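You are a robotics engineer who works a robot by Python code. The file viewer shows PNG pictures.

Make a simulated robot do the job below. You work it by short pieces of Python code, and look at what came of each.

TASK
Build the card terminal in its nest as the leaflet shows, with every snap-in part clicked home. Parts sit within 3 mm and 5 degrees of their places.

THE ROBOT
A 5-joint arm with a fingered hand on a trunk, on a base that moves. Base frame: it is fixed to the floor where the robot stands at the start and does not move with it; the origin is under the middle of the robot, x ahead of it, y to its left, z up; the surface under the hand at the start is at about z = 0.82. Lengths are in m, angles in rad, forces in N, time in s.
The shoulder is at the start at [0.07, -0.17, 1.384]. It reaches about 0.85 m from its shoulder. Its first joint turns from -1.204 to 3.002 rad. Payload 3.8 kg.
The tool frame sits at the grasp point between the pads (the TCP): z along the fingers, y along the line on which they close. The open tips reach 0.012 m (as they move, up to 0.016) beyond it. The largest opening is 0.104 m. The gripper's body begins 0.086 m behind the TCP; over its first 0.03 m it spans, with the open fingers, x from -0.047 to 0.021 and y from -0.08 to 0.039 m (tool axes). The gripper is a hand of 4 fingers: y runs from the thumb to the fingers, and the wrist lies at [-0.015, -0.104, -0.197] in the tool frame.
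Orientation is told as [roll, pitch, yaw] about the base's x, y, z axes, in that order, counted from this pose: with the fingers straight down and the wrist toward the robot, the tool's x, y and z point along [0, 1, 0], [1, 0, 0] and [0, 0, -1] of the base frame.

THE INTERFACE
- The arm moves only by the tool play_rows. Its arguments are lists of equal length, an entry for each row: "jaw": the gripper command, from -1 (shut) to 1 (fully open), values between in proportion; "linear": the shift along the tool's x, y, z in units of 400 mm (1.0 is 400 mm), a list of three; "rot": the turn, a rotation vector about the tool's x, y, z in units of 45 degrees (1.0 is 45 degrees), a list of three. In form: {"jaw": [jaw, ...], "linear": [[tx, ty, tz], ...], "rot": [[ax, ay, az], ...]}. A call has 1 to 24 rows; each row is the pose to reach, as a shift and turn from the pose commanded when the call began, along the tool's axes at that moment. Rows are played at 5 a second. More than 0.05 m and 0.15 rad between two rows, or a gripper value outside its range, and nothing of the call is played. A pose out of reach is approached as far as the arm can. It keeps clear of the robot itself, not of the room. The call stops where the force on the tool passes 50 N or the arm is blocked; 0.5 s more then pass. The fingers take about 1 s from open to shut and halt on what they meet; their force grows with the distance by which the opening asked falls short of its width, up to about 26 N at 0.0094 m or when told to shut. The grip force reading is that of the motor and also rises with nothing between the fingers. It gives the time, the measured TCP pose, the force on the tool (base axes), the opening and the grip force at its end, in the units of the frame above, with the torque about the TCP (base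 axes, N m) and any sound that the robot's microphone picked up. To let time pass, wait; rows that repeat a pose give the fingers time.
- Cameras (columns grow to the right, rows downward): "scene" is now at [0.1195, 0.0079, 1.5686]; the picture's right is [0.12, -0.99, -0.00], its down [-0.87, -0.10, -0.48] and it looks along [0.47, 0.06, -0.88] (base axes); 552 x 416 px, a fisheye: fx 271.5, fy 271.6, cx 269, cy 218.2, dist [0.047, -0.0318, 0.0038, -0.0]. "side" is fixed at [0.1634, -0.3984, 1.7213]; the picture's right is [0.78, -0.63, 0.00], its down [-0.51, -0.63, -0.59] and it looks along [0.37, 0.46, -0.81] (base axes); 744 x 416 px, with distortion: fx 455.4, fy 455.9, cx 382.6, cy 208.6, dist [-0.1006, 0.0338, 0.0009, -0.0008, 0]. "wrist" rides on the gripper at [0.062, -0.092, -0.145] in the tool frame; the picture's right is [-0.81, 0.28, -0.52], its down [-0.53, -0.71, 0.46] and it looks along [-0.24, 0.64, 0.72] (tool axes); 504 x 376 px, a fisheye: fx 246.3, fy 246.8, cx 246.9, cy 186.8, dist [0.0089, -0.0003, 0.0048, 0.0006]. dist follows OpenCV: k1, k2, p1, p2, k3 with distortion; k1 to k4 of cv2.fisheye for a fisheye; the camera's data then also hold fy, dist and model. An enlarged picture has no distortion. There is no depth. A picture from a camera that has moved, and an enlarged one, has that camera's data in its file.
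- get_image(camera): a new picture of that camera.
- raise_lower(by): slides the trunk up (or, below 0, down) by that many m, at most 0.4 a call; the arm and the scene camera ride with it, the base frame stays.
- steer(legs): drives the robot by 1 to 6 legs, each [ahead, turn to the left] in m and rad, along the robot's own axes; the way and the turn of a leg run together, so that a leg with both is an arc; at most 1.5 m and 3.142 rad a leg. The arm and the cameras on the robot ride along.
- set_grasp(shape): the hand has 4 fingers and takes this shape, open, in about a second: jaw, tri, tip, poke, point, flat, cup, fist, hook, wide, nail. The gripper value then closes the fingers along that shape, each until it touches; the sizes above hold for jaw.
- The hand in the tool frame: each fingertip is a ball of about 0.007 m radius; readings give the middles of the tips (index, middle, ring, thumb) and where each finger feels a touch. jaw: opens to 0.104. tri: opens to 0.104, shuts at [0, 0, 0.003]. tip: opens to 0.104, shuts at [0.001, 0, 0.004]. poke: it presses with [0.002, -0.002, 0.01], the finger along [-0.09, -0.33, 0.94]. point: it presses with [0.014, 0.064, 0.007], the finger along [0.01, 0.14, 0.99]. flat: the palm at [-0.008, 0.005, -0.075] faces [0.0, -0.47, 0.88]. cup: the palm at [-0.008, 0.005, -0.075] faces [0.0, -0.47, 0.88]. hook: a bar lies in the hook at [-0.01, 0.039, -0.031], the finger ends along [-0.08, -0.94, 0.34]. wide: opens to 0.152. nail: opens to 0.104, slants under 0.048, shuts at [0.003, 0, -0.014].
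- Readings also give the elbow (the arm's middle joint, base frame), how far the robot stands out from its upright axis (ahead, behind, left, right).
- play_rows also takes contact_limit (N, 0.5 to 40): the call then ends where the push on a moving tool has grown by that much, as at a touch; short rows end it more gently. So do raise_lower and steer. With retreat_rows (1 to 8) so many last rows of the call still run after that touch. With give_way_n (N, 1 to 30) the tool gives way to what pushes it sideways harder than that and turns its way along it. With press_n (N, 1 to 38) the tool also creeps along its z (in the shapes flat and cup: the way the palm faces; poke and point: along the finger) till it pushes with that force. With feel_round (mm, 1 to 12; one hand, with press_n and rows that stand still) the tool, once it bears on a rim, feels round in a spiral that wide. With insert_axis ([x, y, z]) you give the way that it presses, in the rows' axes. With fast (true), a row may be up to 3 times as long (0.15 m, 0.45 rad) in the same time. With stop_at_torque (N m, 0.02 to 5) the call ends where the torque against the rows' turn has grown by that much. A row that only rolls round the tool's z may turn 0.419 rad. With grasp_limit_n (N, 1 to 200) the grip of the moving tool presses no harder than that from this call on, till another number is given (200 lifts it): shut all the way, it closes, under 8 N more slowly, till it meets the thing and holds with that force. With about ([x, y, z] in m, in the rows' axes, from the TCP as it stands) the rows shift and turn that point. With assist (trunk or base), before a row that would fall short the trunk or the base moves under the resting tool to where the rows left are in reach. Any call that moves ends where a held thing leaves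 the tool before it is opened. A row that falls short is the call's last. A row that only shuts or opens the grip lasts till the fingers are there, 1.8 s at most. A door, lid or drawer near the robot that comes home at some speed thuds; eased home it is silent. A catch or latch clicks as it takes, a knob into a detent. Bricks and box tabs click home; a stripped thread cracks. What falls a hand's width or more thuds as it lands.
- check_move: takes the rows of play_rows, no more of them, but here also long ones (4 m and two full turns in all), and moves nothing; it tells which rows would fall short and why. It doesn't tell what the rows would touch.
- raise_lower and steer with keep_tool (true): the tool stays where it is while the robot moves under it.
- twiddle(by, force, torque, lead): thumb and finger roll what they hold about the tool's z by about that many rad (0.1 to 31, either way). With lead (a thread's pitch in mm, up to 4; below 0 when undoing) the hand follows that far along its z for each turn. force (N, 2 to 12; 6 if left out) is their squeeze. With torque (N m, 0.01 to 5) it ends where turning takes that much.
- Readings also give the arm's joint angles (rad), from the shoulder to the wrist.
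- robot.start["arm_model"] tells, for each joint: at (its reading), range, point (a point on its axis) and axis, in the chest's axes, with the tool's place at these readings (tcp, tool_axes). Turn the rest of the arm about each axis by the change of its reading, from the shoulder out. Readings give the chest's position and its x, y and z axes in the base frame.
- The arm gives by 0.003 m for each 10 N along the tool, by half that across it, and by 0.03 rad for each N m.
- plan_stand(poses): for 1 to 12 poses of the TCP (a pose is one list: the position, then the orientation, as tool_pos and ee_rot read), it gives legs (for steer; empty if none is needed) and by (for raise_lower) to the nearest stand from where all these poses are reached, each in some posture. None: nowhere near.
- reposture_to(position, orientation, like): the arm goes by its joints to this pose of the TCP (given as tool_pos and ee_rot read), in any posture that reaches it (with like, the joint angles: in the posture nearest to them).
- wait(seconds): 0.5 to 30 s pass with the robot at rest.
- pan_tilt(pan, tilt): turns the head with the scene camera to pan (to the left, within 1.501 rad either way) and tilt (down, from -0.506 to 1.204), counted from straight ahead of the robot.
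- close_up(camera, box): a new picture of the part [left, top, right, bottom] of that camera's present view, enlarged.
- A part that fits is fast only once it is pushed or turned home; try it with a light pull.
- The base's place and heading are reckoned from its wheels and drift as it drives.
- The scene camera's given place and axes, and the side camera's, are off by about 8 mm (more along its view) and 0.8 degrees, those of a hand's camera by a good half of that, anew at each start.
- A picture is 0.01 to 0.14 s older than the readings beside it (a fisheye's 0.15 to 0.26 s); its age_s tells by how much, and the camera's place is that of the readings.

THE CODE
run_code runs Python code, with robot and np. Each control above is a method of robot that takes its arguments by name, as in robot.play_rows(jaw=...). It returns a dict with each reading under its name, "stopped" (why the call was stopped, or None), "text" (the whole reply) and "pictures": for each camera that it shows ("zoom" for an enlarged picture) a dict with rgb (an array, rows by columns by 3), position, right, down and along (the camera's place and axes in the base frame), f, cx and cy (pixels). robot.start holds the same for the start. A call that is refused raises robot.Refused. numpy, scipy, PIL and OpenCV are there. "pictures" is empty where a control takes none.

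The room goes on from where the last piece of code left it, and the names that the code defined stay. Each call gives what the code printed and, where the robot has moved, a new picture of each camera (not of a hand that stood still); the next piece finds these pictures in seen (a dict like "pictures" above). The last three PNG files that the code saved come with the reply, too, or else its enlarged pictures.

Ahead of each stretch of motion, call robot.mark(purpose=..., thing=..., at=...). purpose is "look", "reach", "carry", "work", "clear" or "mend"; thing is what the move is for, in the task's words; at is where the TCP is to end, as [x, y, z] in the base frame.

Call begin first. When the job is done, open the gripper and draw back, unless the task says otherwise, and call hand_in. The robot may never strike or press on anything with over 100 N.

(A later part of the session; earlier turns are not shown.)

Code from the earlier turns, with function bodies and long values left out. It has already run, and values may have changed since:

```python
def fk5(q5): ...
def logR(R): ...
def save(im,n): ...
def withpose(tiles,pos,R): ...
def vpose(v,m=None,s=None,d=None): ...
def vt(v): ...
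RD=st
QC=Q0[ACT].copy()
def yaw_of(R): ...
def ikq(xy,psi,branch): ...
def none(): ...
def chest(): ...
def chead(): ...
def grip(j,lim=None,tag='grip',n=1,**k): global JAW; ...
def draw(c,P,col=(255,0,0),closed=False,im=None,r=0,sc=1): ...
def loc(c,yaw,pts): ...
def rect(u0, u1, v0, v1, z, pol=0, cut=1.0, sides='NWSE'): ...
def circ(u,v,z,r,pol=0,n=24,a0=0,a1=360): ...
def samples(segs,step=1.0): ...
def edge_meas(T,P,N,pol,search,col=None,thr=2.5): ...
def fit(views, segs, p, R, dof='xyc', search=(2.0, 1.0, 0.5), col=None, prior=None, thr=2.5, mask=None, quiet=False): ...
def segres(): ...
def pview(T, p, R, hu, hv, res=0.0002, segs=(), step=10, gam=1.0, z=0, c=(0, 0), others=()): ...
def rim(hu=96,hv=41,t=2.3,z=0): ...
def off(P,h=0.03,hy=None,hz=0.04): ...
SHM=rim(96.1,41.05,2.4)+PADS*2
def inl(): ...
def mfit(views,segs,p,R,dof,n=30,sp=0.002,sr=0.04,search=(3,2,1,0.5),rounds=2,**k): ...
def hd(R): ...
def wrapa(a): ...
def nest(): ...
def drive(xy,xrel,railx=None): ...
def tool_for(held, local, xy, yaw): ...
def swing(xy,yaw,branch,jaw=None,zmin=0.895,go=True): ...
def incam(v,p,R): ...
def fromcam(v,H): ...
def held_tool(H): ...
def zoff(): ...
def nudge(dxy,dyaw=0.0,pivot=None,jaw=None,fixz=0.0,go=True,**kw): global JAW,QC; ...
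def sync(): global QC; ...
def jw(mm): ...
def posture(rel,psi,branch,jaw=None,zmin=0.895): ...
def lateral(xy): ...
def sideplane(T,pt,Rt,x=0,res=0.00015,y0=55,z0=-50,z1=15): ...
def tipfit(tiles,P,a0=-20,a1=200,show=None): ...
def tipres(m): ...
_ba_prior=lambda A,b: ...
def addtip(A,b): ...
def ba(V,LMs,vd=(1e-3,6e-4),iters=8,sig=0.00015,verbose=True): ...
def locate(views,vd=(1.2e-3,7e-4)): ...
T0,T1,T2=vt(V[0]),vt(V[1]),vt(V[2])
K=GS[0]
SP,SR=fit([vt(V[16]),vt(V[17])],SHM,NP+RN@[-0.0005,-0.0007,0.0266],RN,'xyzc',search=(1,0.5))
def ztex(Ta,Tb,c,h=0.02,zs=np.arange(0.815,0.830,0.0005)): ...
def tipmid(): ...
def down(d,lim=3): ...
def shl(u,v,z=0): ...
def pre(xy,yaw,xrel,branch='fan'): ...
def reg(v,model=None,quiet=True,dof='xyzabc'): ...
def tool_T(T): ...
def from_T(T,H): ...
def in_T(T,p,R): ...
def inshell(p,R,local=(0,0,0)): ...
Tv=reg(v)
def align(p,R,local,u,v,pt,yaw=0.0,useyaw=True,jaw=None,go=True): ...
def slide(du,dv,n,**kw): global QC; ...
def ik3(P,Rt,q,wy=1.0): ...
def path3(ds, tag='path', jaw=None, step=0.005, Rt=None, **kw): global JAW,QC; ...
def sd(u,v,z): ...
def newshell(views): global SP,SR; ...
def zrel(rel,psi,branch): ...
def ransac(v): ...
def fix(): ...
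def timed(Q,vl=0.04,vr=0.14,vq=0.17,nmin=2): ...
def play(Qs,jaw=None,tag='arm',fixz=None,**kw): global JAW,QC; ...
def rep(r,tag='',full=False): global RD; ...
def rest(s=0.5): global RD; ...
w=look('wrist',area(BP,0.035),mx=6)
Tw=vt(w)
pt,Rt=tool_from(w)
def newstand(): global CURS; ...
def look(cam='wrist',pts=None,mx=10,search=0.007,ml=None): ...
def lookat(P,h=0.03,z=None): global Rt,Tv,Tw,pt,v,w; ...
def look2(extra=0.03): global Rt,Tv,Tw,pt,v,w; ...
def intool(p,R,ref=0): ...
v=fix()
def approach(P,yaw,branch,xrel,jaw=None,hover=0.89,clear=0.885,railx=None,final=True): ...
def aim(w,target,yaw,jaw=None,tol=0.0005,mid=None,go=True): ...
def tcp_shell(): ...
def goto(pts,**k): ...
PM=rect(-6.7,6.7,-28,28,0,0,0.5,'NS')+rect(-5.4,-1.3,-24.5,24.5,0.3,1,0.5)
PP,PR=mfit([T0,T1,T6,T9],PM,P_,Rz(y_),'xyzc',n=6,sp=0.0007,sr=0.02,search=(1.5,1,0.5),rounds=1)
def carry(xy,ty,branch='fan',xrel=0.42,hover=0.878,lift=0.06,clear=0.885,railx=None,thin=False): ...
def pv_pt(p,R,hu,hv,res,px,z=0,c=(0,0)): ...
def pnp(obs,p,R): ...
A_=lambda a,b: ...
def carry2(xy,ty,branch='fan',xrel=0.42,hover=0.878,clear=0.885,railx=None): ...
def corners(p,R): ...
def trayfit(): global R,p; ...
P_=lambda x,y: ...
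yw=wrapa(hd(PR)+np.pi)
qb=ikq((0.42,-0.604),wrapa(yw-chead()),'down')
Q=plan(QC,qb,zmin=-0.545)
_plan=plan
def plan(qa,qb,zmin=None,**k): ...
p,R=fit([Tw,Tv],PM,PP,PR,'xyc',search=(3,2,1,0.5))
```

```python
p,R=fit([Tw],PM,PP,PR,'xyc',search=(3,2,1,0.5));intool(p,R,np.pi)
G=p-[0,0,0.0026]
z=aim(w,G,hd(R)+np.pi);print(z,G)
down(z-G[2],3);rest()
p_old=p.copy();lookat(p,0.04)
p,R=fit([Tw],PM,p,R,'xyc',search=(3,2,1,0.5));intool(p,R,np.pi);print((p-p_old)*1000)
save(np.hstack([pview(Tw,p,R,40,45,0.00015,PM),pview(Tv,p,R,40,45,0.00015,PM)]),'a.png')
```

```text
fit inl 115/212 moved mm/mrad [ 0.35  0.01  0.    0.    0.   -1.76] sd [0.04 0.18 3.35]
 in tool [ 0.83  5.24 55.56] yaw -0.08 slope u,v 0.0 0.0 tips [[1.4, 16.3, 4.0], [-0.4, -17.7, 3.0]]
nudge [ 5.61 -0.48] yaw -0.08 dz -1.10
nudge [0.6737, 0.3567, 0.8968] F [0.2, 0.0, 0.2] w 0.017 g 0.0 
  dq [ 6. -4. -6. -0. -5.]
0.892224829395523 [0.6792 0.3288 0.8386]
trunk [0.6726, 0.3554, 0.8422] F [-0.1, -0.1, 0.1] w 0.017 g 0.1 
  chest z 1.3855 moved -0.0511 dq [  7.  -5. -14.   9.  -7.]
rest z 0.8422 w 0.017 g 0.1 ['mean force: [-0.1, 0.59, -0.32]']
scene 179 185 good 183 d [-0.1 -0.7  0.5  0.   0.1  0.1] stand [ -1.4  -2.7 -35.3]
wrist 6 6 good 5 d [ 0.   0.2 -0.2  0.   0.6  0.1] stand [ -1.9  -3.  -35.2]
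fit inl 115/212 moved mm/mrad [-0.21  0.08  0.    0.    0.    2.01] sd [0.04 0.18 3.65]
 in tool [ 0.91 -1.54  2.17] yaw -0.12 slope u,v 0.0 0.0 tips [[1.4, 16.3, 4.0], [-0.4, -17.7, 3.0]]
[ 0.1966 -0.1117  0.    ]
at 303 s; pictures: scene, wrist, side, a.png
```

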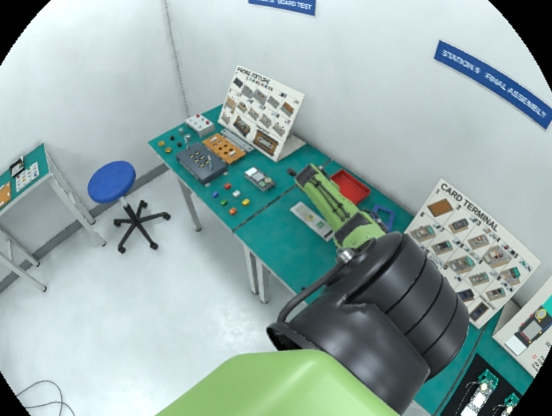

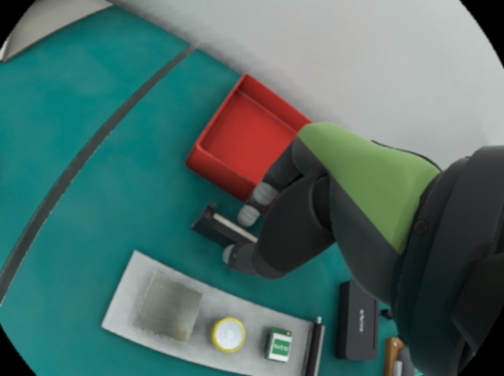

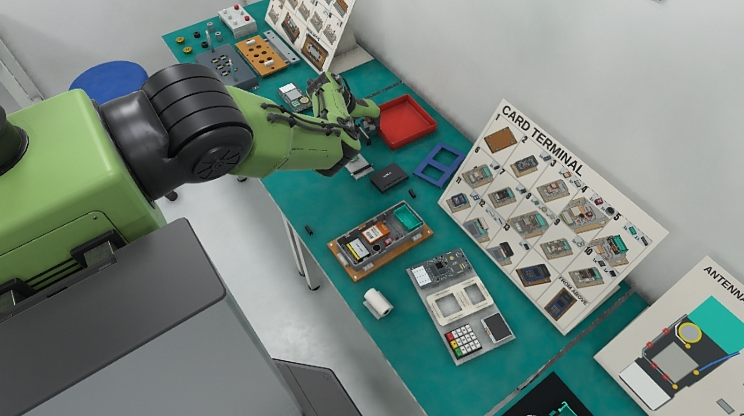

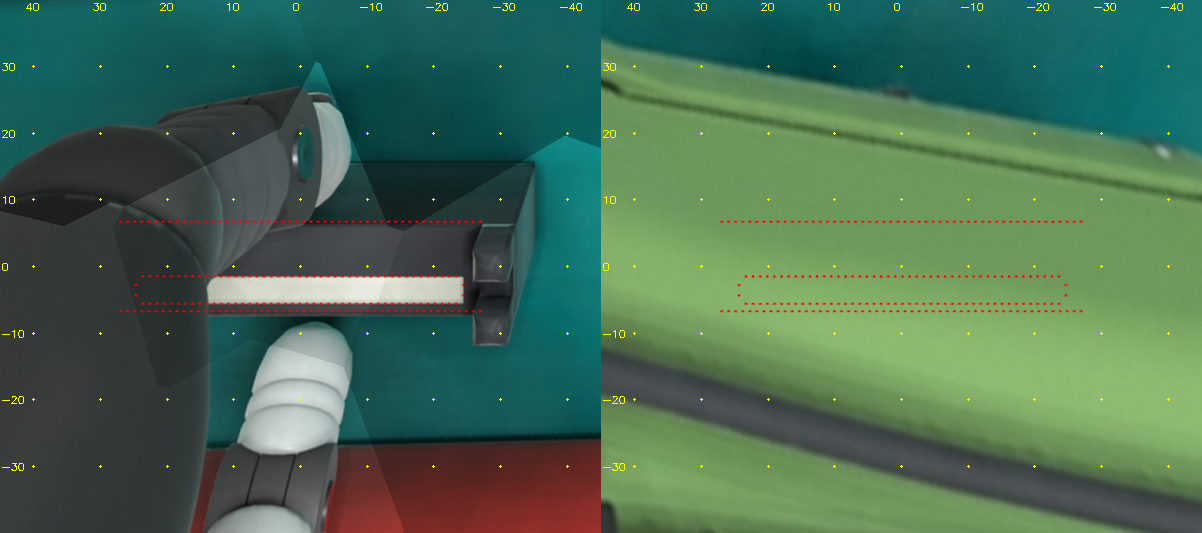

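```python
down(0.0018,3);grip(-1,9);rest()
PM=[A_((6.8,-26,0),(6.8,26,0)),A_((-6.8,26,0),(-6.8,-26,0))]+rect(-4.8,-0.7,-24.5,24.5,0.3,1,0.5)
PM2=PM+[A_((6.8,-30.5,-18.7),(6.8,30.5,-18.7)),A_((6.3,-31,-18.7),(-6.3,-31,-18.7)),A_((6.8,-31,-18),(6.8,-31,0))]
lookat(p,0.04);p=p-R[:,0]*0.0006
p,R=fit([Tw],PM2,p,R,'xyc',search=(3,2,1,0.5));intool(p,R,np.pi)
p,R=fit([Tw],PM2,p,R,'xyzabc',search=(1,0.5),prior=dict(z=0.0003,a=0.01,b=0.03));intool(p,R,np.pi)
save(pview(Tw,p,R,30,45,0.0001,PM2,gam=0.7),'a.png')
```

```text
trunk [0.6717, 0.3557, 0.8414] F [0.2, -0.5, -0.2] w 0.017 g 0.1 
  chest z 1.3855 moved 0.0000 dq [  9.  -7. -21.  16.  -9.]
grip [0.6715, 0.3562, 0.8411] F [-0.6, 0.3, 0.6] w 0.0078 g 8.6 | mean force: [0.04, -0.04, 0.04] | touch: [[0.0009, 0.007, 0.0034], -, -, [0.0001, -0.0071, 0.0028]]
  tips [[1.4, 10.9, 3.7], [-8.5, -2.5, -56.3], [-24.6, -6.5, -64.6], [0.0, -11.9, 3.2]]
rest z 0.8411 w 0.0078 g 9.3 ['mean force: [-0.11, -0.13, 0.49]', 'touch: [[0.0008, 0.0076, 0.0044], -, -, [-0.0004, -0.0068, 0.0023]]']
scene 179 185 good 180 d [ 0.1 -1.3  0.9 -0.   0.1  0.1] stand [ -0.7  -3.7 -34.7]
wrist 1 4 good 4 d [-0.3 -0.5  0.  -0.1  1.4 -0.3] stand [ -2.2  -4.2 -33.8]
code37:43: RuntimeWarning: invalid value encountered in divide
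  X=P+off[:,None]*N;d=X-T[0]['position'];n=np.cross(np.cross(N0,[0,0,1])@R.T,d);n/=np.linalg.norm(n,axis=1)[:,None];n*=np.sign((n*N).sum(1))[:,None]
fit inl 125/297 moved mm/mrad [-0.64 -0.63  0.    0.    0.   31.73] sd [0.06 0.19 3.95]
 in tool [ 0.64 -0.09  1.03] yaw 1.60 slope u,v 0.0 0.0 tips [[1.4, 10.9, 3.7], [0.0, -11.9, 3.2]]
fit inl 150/297 moved mm/mrad [ -0.05   0.02   0.06  -1.14 -35.6    3.01] sd [0.2  0.17 0.29 8.96 7.79 6.93]
 in tool [ 0.63 -0.04  0.98] yaw 1.78 slope u,v 2.0 -0.1 tips [[1.4, 10.9, 3.7], [0.0, -11.9, 3.2]]
at 306 s; pictures: scene, wrist, side, a.png
```

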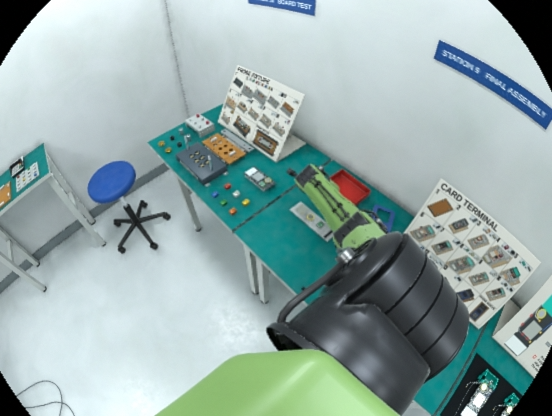

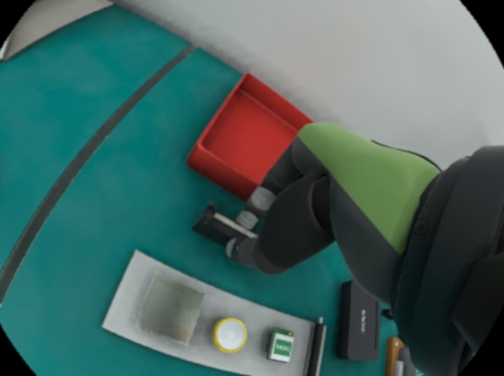

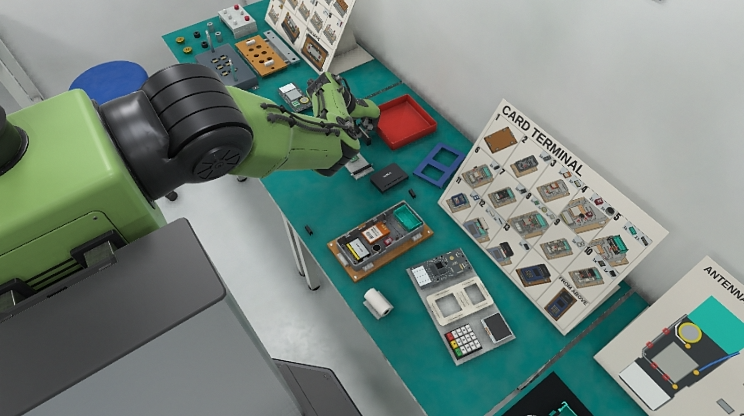

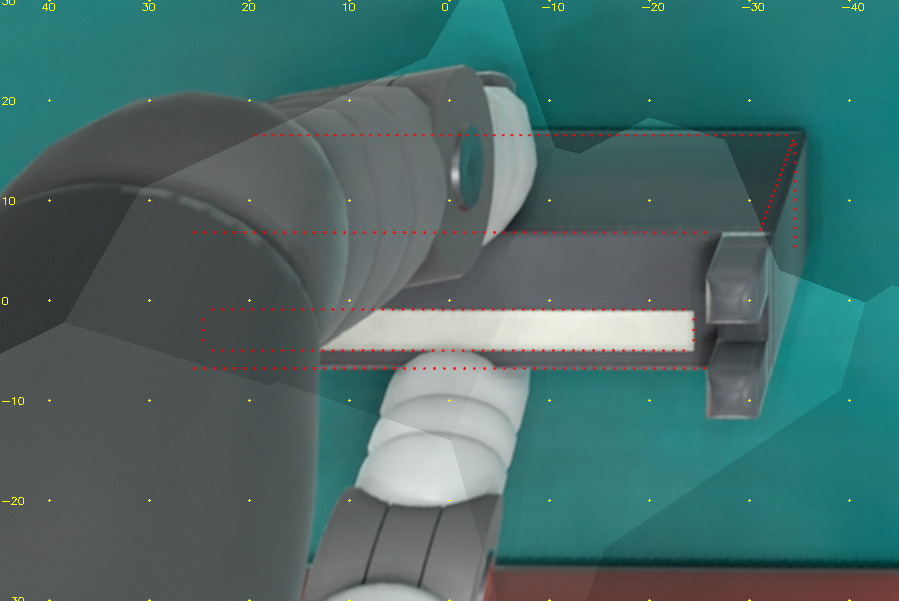

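```python
PM2=PM+[A_((6.8,-31.5,-18.7),(6.8,31.5,-18.7)),A_((6.3,-32,-18.7),(-6.3,-32,-18.7))]
HC=in_T(Tw,p,R);off(PP,0.025,0.045)
xy,ty,dz=tool_for(held_tool(HC),[0,0,0],shl(48.1,0),hd(SR));print(xy,np.degrees(ty),dz)
robot.mark(purpose='carry',thing='printer',at=[*xy,0.864])
carry(xy,ty,hover=0.888,clear=0.895)
look2()
p,R=from_T(Tw,HC)
PM3=PM2+[A_((-6.8,-31.5,-18.7),(-6.8,31.5,-18.7))]
p,R=mfit([Tw,Tv],PM3,p,R,'xyzabc',n=15,sp=0.0006,sr=0.04,search=(1.5,1,0.5),prior=dict(z=0.003,a=0.05,b=0.1));intool(p,R,np.pi);inshell(p,R);inshell(p,R,(0,0,-18.7))
save(np.hstack([pview(Tw,p,R,40,45,0.00015,PM3,gam=0.7),pview(Tv,p,R,40,45,0.00015,PM3,gam=0.7)]),'a.png')
```

```text
[0.5604 0.0376] 175.04498301127276 -0.000976610718265214
trunk [0.6716, 0.3575, 0.9118] F [0.4, -1.5, 0.1] w 0.0078 g 9.2 | touch: [[0.0013, 0.0068, 0.0039], -, -, [0.0002, -0.0073, 0.0032]]
  chest z 1.4517 moved 0.0662 dq [  7.  -5. -11.   5.  -7.]
rest z 0.9122 w 0.0078 g 9.2 ['mean force: [-0.13, 0.11, -0.2]', 'touch: [[0.0006, 0.0067, 0.0039], -, -, [0.0, -0.0074, 0.0026]]']
drive -0.301 turn 0.000 lat -0.002
steer [0.6647, 0.0526, 0.9124] F [0.8, -0.7, -0.7] w 0.0078 g 9.5 | touch: [[0.0009, 0.0069, 0.0035], -, -, [-0.0003, -0.0075, 0.0023]]
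  odo [0.0499, -0.3604, 1.559] chest [0.0525, -0.3574, 1.4526] q [0.284, 0.667, 0.0, 0.892, 0.0, -1.169, 1.461]
rest z 0.9113 w 0.0078 g 8.9 ['mean force: [-0.06, 0.4, -0.22]', 'touch: [[0.0013, 0.0068, 0.0041], -, -, [-0.0001, -0.007, 0.0037]]']
fix 197 183 191 good 187 stand [ -1.3   9.1 -37.3] chest [ 0.0372 -0.3495  1.4513] heading 87.1
24 rows; min [ 0.274  -0.6031 -0.5525] max [ 0.4128 -0.5033 -0.2966] tilt 5.4
goal rel [ 0.4128 -0.5033] psi 87.9 [-1.0738  2.1119  1.0243  1.3245  0.7463] z 1.155 zmin 0.899 slope [ 1.7009 -0.8901]
arm [0.5601, 0.0524, 1.1572] F [0.6, 0.1, 0.2] w 0.0077 g 9.1 | touch: [[0.0008, 0.0071, 0.0038], -, -, [-0.0004, -0.0069, 0.003]]
  dq [ 6.  0.  4.  1. -2.] chest z 1.4509
trunk [0.5589, 0.0528, 0.8902] F [0.2, -0.7, -1.0] w 0.0077 g 8.6 | touch: [[0.001, 0.0074, 0.0036], -, -, [0.0004, -0.0073, 0.0027]]
  chest z 1.1877 moved -0.2632 dq [ 1.  3.  4. -5.  3.]
rest z 0.8898 w 0.0077 g 9.1 ['mean force: [0.12, -0.01, -0.58]', 'touch: [[0.0007, 0.0069, 0.0039], -, -, [0.0002, -0.007, 0.0033]]']
scene 110 113 good 101 d [ 0.   0.2 -0.1 -0.  -0.7 -1. ] stand [ -0.5   8.5 -37.4]
wrist 21 26 good 14 d [ 1.5  0.9  0.8  0.3 -0.4  0.3] stand [ -1.1   8.6 -37.1]
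 reg wrist inl 413 shift [ 0.18  0.72 -0.19] [-0.   0.  -0.8]
 reg scene inl 738 shift [0.06 0.31 0.14] [ 0.1  0.1 -0. ]
 tips in shell [[35.4, -1.3, 28.8], [58.1, -0.5, 29.3]] tool yaw 178.39
fit inl 288/688 moved mm/mrad [-0.01  0.01 -0.01 -0.26 -2.79  0.28] sd [0.04 0.12 0.05 3.25 4.49 2.32]
 in tool [ 0.4  -0.2   0.75] yaw 0.48 slope u,v 4.5 -0.1 tips [[1.4, 10.9, 3.7], [0.0, -11.9, 3.2]]
 in shell [46.46 -0.6  31.75] yaw -1.14 slope u,v 4.5 -0.0 deg
 in shell [47.94 -0.64 13.11] yaw -1.14 slope u,v 4.5 -0.0 deg
at 320 s; pictures: scene, wrist, side, a.png
```

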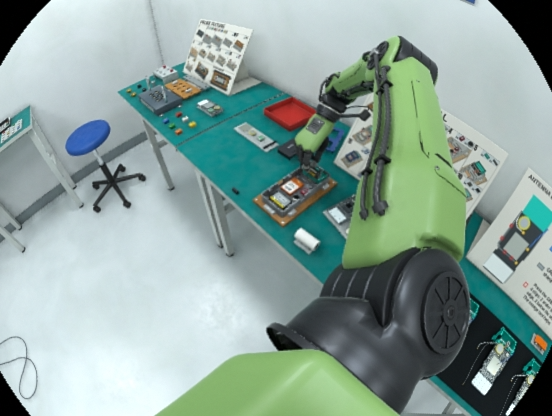

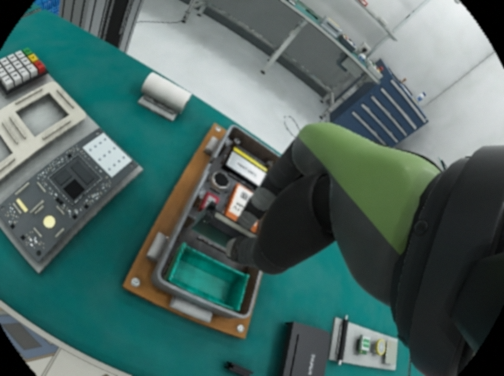

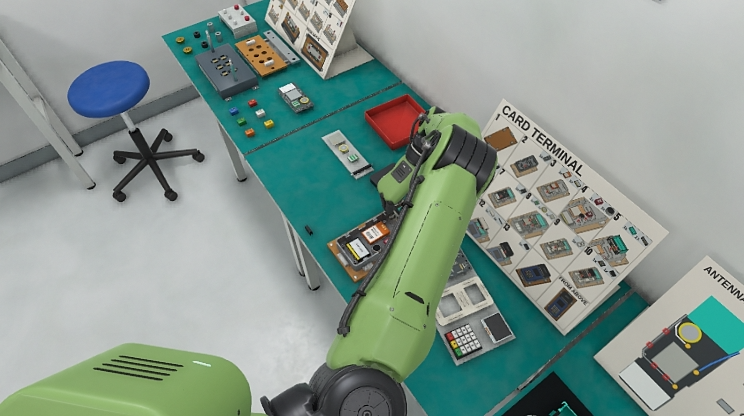

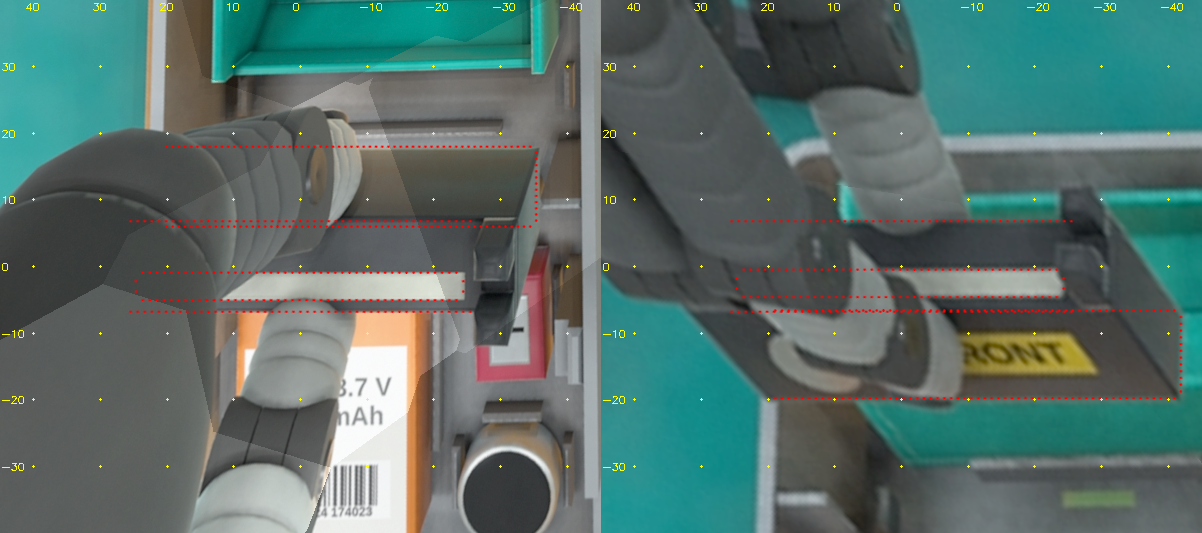

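```python
HC=in_T(Tw,p,R)
h=align(p,R,(0,0,-18.7),48.2,0,pt)
down((h+12.0)*K/1000,2);rest()
look2()
p,R=from_T(Tw,HC)
p,R=mfit([Tw,Tv],PM3,p,R,'xyzabc',n=15,sp=0.0004,sr=0.02,search=(1,0.5),prior=dict(z=0.003,a=0.05,b=0.1));intool(p,R,np.pi);inshell(p,R);inshell(p,R,(0,0,-18.7))
save(np.hstack([pview(Tw,p,R,40,45,0.00015,PM3,gam=0.7),pview(Tv,p,R,40,45,0.00015,PM3,gam=0.7)]),'a.png')
save(np.hstack([pview(Tw,SP,SR,25,45,0.00015,z=-18.7,c=(48,0),gam=0.7,step=5),pview(Tv,SP,SR,25,45,0.00015,z=-18.7,c=(48,0),gam=0.7,step=5)]),'b.png')
```

```text
nudge [0.29 0.59] yaw 1.14 dz 1.82
nudge [0.5605, 0.0518, 0.8931] F [-0.5, -0.1, -0.8] w 0.0077 g 9.6 | touch: [[0.0006, 0.007, 0.0041], -, -, [0.0013, -0.0074, 0.003]]
  dq [ 0.  1.  2. -5.  2.]
 height in shell now 14.93
trunk [0.5594, 0.0521, 0.8654] F [0.1, -0.2, -0.6] w 0.0077 g 9.3 | touch: [[0.0011, 0.0071, 0.0037], -, -, [0.0006, -0.0075, 0.0031]]
  chest z 1.1614 moved -0.0262 dq [ 2.  1.  2. -1.  4.]
rest z 0.8654 w 0.0077 g 8.7 ['mean force: [-0.22, -0.07, -0.29]', 'touch: [[0.0006, 0.0072, 0.0042], -, -, [0.0005, -0.0074, 0.003]]']
scene 114 117 good 107 d [ 0.8  0.4 -0.3 -0.  -0.7 -1. ] stand [ -1.1   8.2 -37.3]
wrist 24 25 good 14 d [ 1.   1.3 -0.5  0.1 -0.4  0.3] stand [ -1.7   8.1 -36.7]
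 reg wrist inl 519 shift [1.57 0.62 0.97] [-0.   0.1 -0.1]
 reg scene inl 753 shift [-0.09  0.24  0.2 ] [ 0.1  0.1 -1. ]
 tips in shell [[34.8, -0.9, 2.9], [58.5, -0.4, 3.5]] tool yaw 179.34
fit inl 252/688 moved mm/mrad [ 0.   -0.   -0.    0.04  0.15  0.05] sd [0.05 0.12 0.05 3.51 3.6  2.43]
 in tool [ 1.3  -0.68  0.19] yaw -0.36 slope u,v 7.5 -0.3 tips [[1.4, 10.9, 3.7], [0.6, -13.0, 3.1]]
 in shell [46.32 -0.94  6.39] yaw -1.03 slope u,v 7.5 -0.2 deg
 in shell [ 48.76  -1.06 -12.15] yaw -1.03 slope u,v 7.5 -0.2 deg
at 324 s; pictures: scene, wrist, side, a.png, b.png
```

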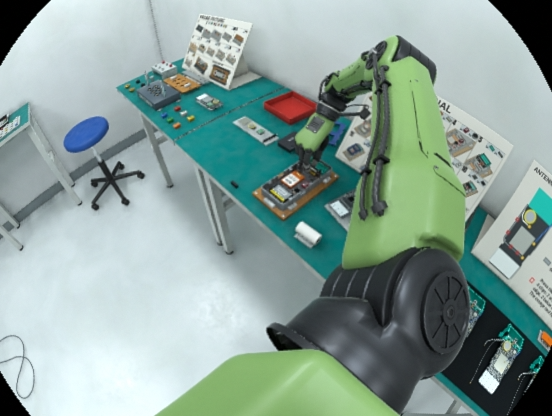

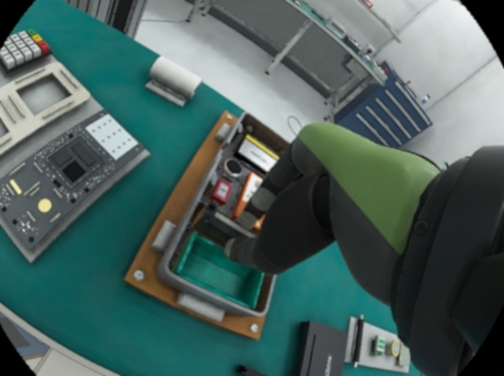

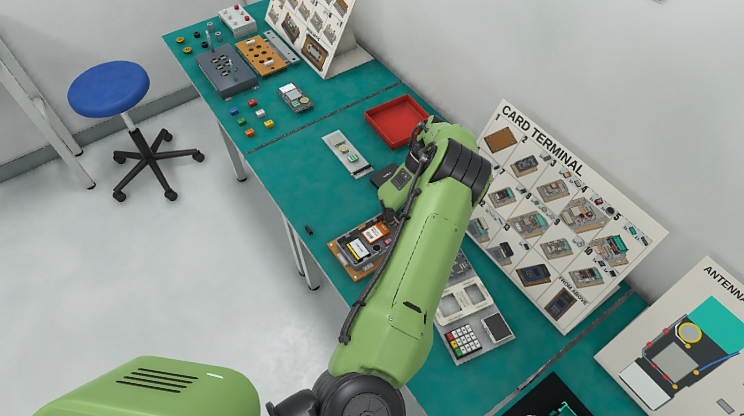

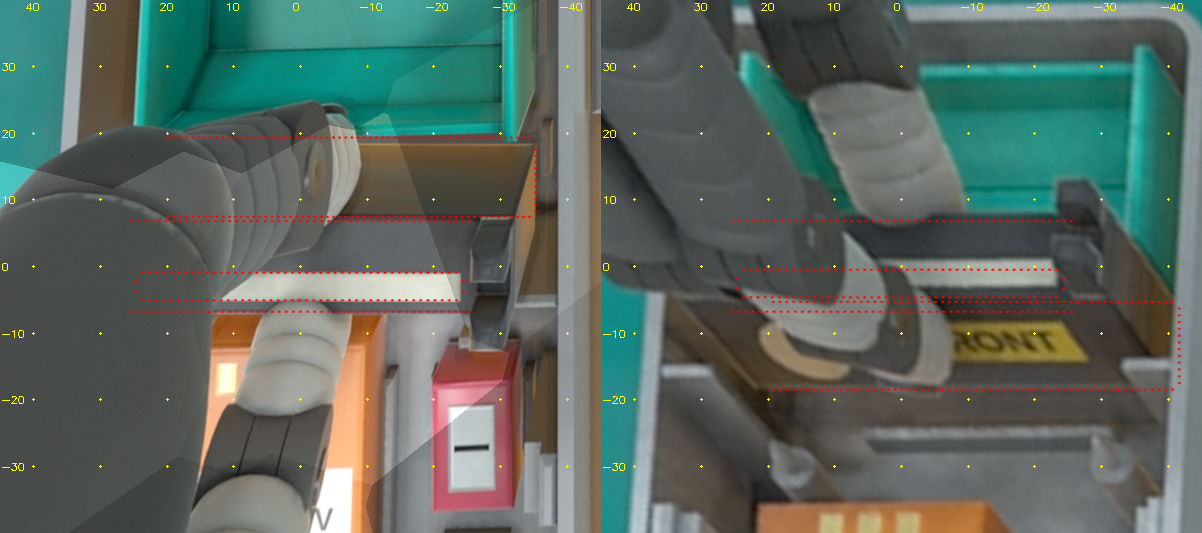

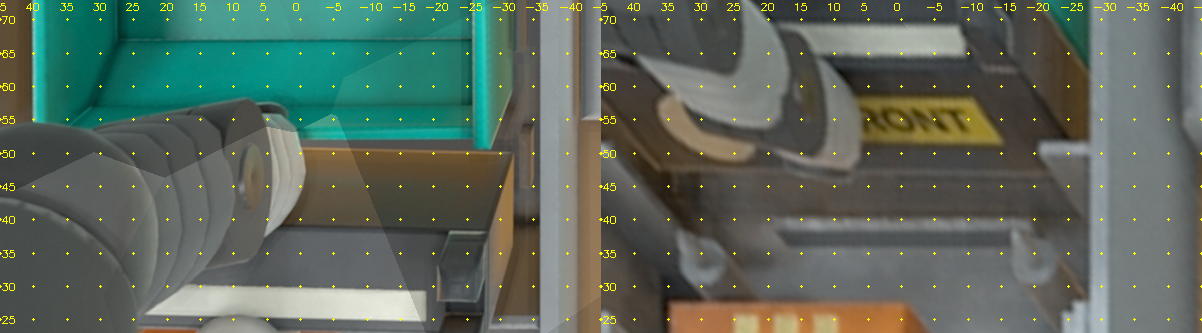

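```python
print(SHM)
save(np.hstack([pview(Tw,SP,SR,105,50,0.0002,SHM,step=0),pview(vt(w),SP,SR,105,50,0.0002,SHM,step=0),pview(Tv,SP,SR,105,50,0.0002,SHM,step=0)]),'a.png')
print(SR.T@(Tw[0]['position']-SP),SR.T@(Tv[0]['position']-SP))
```

```text
[(array([ 96.1 , -32.05,   0.  ]), array([96.1 , 32.05,  0.  ]), 1), (array([-96.1 ,  32.05,   0.  ]), array([-96.1 , -32.05,   0.  ]), 1), (array([ 93.7 , -31.65,   0.  ]), array([93.7 , 31.65,  0.  ]), -1), (array([-93.7 ,  31.65,   0.  ]), array([-93.7 , -31.65,   0.  ]), -1), (array([-36.  ,  41.05,   0.  ]), array([-86.  ,  41.05,   0.  ]), 1), (array([-86.  , -41.05,   0.  ]), array([-36.  , -41.05,   0.  ]), 1), (array([-36.  ,  38.65,   0.  ]), array([-86.  ,  38.65,   0.  ]), -1), (array([-86.  , -38.65,   0.  ]), array([-36.  , -38.65,   0.  ]), -1), (array([86.  , 41.05,  0.  ]), array([-12.  ,  41.05,   0.  ]), 1), (array([-12.  , -41.05,   0.  ]), array([ 86.  , -41.05,   0.  ]), 1), (array([86.  , 38.65,  0.  ]), array([-12.  ,  38.65,   0.  ]), -1), (array([-12.  , -38.65,   0.  ]), array([ 86.  , -38.65,   0.  ]), -1), (array([ 12.7,   7.6, -23. ]), array([ 12.7,  18.5, -23. ]), 1), (array([ 12.3,  18.9, -23. ]), array([ 10.7,  18.9, -23. ]), 1), (array([ 10.3,  18.5, -23. ]), array([ 10.3,   7.6, -23. ]), 1), (array([ 10.7,   7.2, -23. ]), array([ 12.3,   7.2, -23. ]), 1), (array([-50.9,  -5.5, -23. ]), array([-50.9,   5.5, -23. ]), 1), (array([-51.3,   5.9, -23. ]), array([-52.9,   5.9, -23. ]), 1), (array([-53.3,   5.5, -23. ]), array([-53.3,  -5.5, -23. ]), 1), (array([-52.9,  -5.9, -23. ]), array([-51.3,  -5.9, -23. ]), 1), (array([ 53.3,  -5.5, -23. ]), array([ 53.3,   5.5, -23. ]), 1), (array([ 52.9,   5.9, -23. ]), array([ 51.3,   5.9, -23. ]), 1), (array([ 50.9,   5.5, -23. ]), array([ 50.9,  -5.5, -23.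 ]), 1), (array([ 51.3,  -5.9, -23. ]), array([ 52.9,  -5.9, -23. ]), 1), (array([-19.8, -24.9, -23. ]), array([-19.8, -17.8, -23. ]), 1), (array([-20.2, -17.4, -23. ]), array([-21.8, -17.4, -23. ]), 1), (array([-22.2, -17.8, -23. ]), array([-22.2, -24.9, -23. ]), 1), (array([-21.8, -25.3, -23. ]), array([-20.2, -25.3, -23. ]), 1), (array([ 12.7,   7.6, -23. ]), array([ 12.7,  18.5, -23. ]), 1), (array([ 12.3,  18.9, -23. ]), array([ 10.7,  18.9, -23. ]), 1), (array([ 10.3,  18.5, -23. ]), array([ 10.3,   7.6, -23. ]), 1), (array([ 10.7,   7.2, -23. ]), array([ 12.3,   7.2, -23. ]), 1), (array([-50.9,  -5.5, -23. ]), array([-50.9,   5.5, -23. ]), 1), (array([-51.3,   5.9, -23. ]), array([-52.9,   5.9, -23. ]), 1), (array([-53.3,   5.5, -23. ]), array([-53.3,  -5.5, -23. ]), 1), (array([-52.9,  -5.9, -23. ]), array([-51.3,  -5.9, -23. ]), 1), (array([ 53.3,  -5.5, -23. ]), array([ 53.3,   5.5, -23. ]), 1), (array([ 52.9,   5.9, -23. ]), array([ 51.3,   5.9, -23. ]), 1), (array([ 50.9,   5.5, -23. ]), array([ 50.9,  -5.5, -23. ]), 1), (array([ 51.3,  -5.9, -23. ]), array([ 52.9,  -5.9, -23. ]), 1), (array([-19.8, -24.9, -23. ]), array([-19.8, -17.8, -23. ]), 1), (array([-20.2, -17.4, -23. ]), array([-21.8, -17.4, -23. ]), 1), (array([-22.2, -17.8, -23. ]), array([-22.2, -24.9, -23. ]), 1), (array([-21.8, -25.3, -23. ]), array([-20.2, -25.3, -23. ]), 1)]
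[ 0.1357 -0.0607  0.1522] [-0.39   -0.3174  0.5064]
at 324 s; pictures: a.png
```

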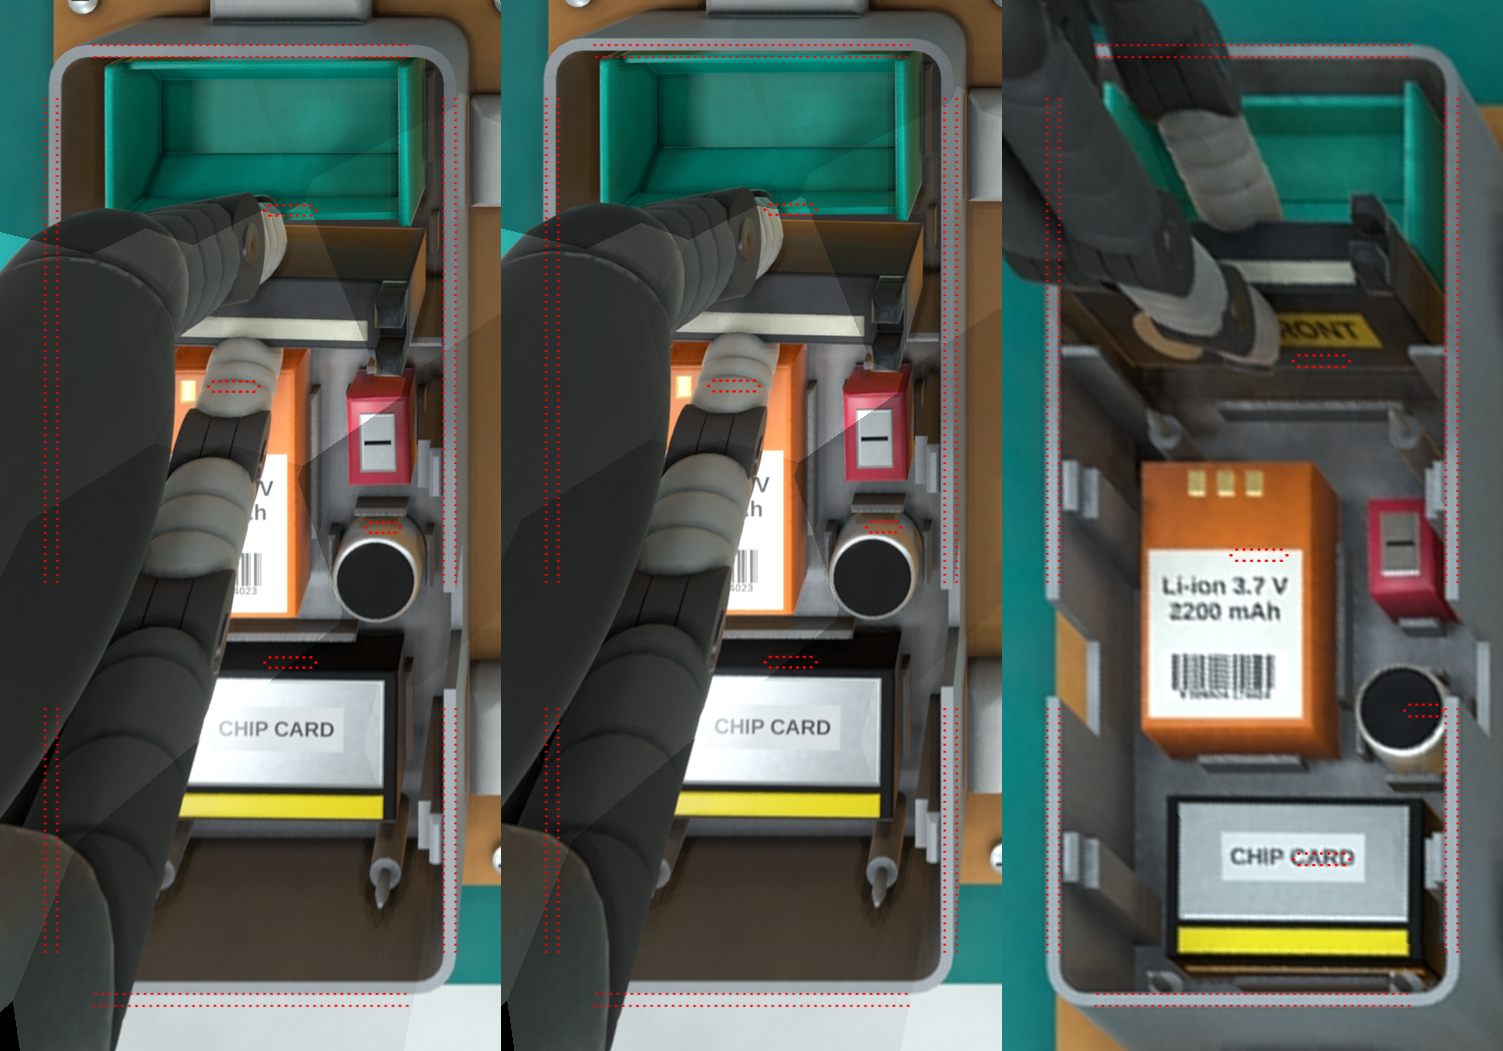

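```python
RIM=SHM[:12];REGM=RIM
def reg(v,model=None,quiet=True,dof='xyzabc'):
    T=vt(v);M=REGM if model is None else model;best=(-1,)
    pr=dict(x=0.002,y=0.002,z=0.001,a=0.0004,b=0.0003,c=0.002)
    for d in [(0,0,0),(1.5,0,-1),(-1.5,0,1),(0,1.2,0),(0,-1.2,0),(1.5,0,1),(-1.5,0,-1),(0,0,-1.5),(0,0,1.5),(1.5,1,-1)]:
        try: q=fit([T],M,SP+SR@np.array(d)/1000,SR,dof,search=(1.2,0.8,0.5),prior=pr,quiet=True)
        except Exception as e: continue
        if inl()>best[0]: best=(inl(),)+q
    p,R=best[1:]
    D=SR@R.T;pc,Rc=vpose(v);print(' reg',v['cam'],'inl',best[0],'shift',np.round(SR.T@(p-SP)*1000,2),np.round(logR(SR.T@R)*1000,1))
    return withpose(v['tiles'],SP+D@(pc-p),D@Rc)
Tw=reg(w);Tv=reg(v);pt,Rt=tool_T(Tw)
p,R=from_T(Tw,HC)
p,R=mfit([Tw,Tv],PM3,p,R,'xyzabc',n=15,sp=0.0004,sr=0.02,search=(1,0.5),prior=dict(z=0.003,a=0.05,b=0.1));intool(p,R,np.pi);inshell(p,R);inshell(p,R,(0,0,-18.7))
tp=np.array(RD['fingertips'])[[0,3]];print(np.round((pt+tp@Rt.T-SP)@SR/K*1000,1))
save(np.hstack([pview(Tw,p,R,40,45,0.00015,PM3,gam=0.7),pview(Tv,p,R,40,45,0.00015,PM3,gam=0.7)]),'a.png')
save(np.hstack([pview(Tw,SP,SR,105,50,0.0003,RIM,step=0),pview(Tv,SP,SR,105,50,0.0003,RIM,step=0)]),'b.png')
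```

```text
reg wrist inl 503 shift [ 1.07  0.88 -0.99] [-0. -0. -0.]
 reg scene inl 721 shift [-0.24  0.11  0.42] [ 0.1  0.1 -1. ]
fit inl 321/688 moved mm/mrad [-0.01  0.02 -0.01  1.44 -3.35 -0.47] sd [0.05 0.1  0.05 3.29 4.04 2.47]
 in tool [ 0.81 -0.4   0.73] yaw -0.47 slope u,v 5.7 -0.5 tips [[1.4, 10.9, 3.7], [0.6, -13.0, 3.1]]
 in shell [46.54 -0.71  7.81] yaw -1.14 slope u,v 5.7 -0.5 deg
 in shell [ 48.41  -0.91 -10.8 ] yaw -1.14 slope u,v 5.7 -0.5 deg
[[35.3 -1.2  4.9]
 [59.  -0.7  5.4]]
at 324 s; pictures: a.png, b.png
```

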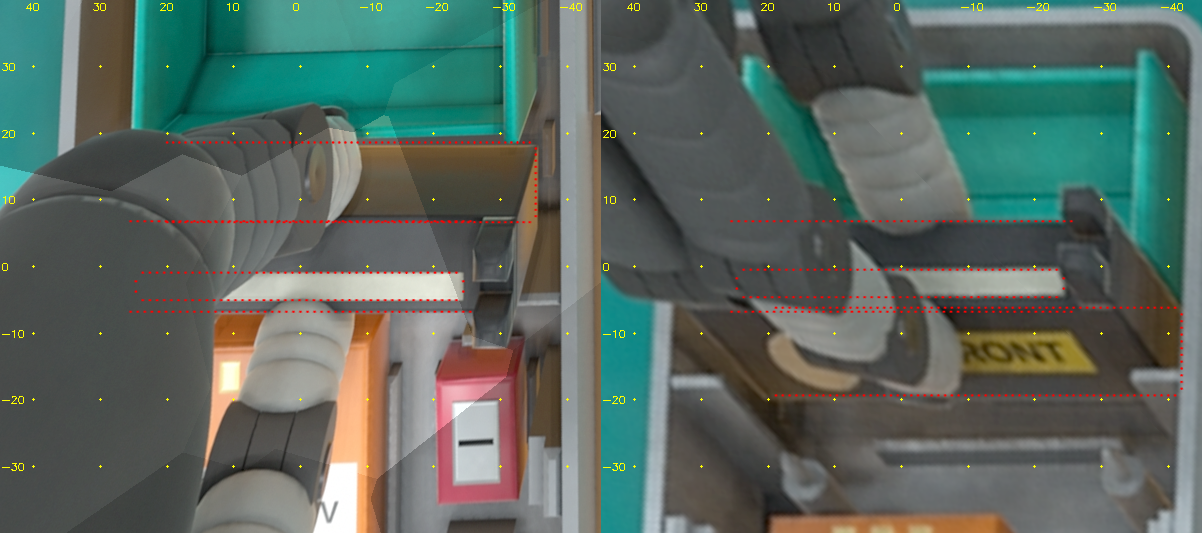

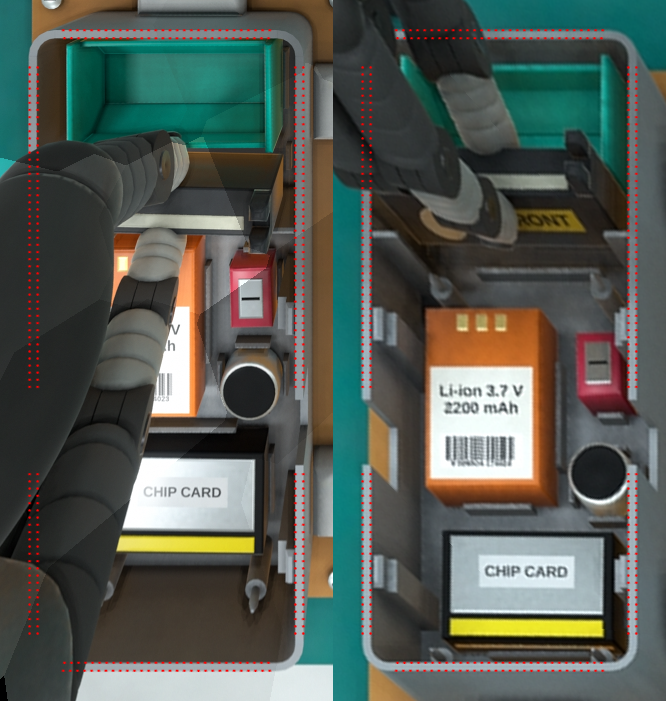

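```python
HC=in_T(Tw,p,R)
h=align(p,R,(0,0,-18.7),48.25,0,pt)
down((h+15.6)*K/1000,1.5);rest()
look2()
p,R=from_T(Tw,HC)
p,R=mfit([Tw,Tv],PM3,p,R,'xyzabc',n=15,sp=0.0004,sr=0.02,search=(1,0.5),prior=dict(z=0.003,a=0.05,b=0.1));intool(p,R,np.pi);inshell(p,R);inshell(p,R,(0,0,-18.7))
save(np.hstack([pview(Tw,p,R,40,45,0.00015,PM3,gam=0.7),pview(Tv,p,R,40,45,0.00015,PM3,gam=0.7)]),'a.png')
save(np.hstack([pview(Tw,SP,SR,25,45,0.00015,z=-18.7,c=(48,0),gam=0.7,step=5),pview(Tv,SP,SR,25,45,0.00015,z=-18.7,c=(48,0),gam=0.7,step=5)]),'b.png')
```

```text
nudge [-0.13  0.89] yaw 1.14 dz 1.77
nudge [0.5596, 0.0528, 0.8671] F [-0.8, 1.1, -0.4] w 0.0096 g 9.2 | touch: [[0.0009, 0.0058, 0.0035], -, -, [-0.0002, -0.0082, 0.0027]]
  dq [-2.  5.  2. -1. -4.]
 height in shell now -9.03
trunk [0.5601, 0.0534, 0.861] F [0.2, -0.6, 0.3] w 0.008 g 9.3 | touch: [[0.0002, 0.0062, 0.0046], -, -, [0.0003, -0.0077, 0.0037]]
  chest z 1.1533 moved -0.0081 dq [ 0.  5. -3.  7. -3.]
rest z 0.8609 w 0.008 g 8.7 ['mean force: [0.15, 0.17, -0.32]', 'touch: [[0.0004, 0.0057, 0.004], -, -, [0.0002, -0.0079, 0.0035]]']
scene 118 119 good 113 d [ 0.8  0.4 -0.3 -0.  -0.7 -1. ] stand [ -1.    8.2 -37.2]
wrist 23 23 good 15 d [ 1.3  1.   0.8 -0.1  0.2  0.1] stand [ -0.9   8.3 -37.5]
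 reg wrist inl 499 shift [ 1.12  0.77 -0.83] [ 0.  -0.  -0.1]
 reg scene inl 630 shift [-1.06 -0.93  1.98] [ 0.   0.  -1.3]
 tips in shell [[36.4, -0.7, -0.1], [58.8, 1.5, 0.8]] tool yaw -179.07
fit inl 187/688 moved mm/mrad [-0.06 -0.11 -0.04 -8.59 -7.78  2.53] sd [0.06 0.16 0.06 3.46 5.06 2.62]
 in tool [ 0.18 -0.39  0.52] yaw -0.14 slope u,v 2.3 -3.8 tips [[1.7, 9.7, 4.1], [-0.1, -12.9, 3.2]]
 in shell [46.42  0.98  3.45] yaw 0.79 slope u,v 2.3 -3.7 deg
 in shell [ 47.17  -0.22 -15.19] yaw 0.79 slope u,v 2.3 -3.7 deg
at 326 s; pictures: scene, wrist, side, a.png, b.png
```

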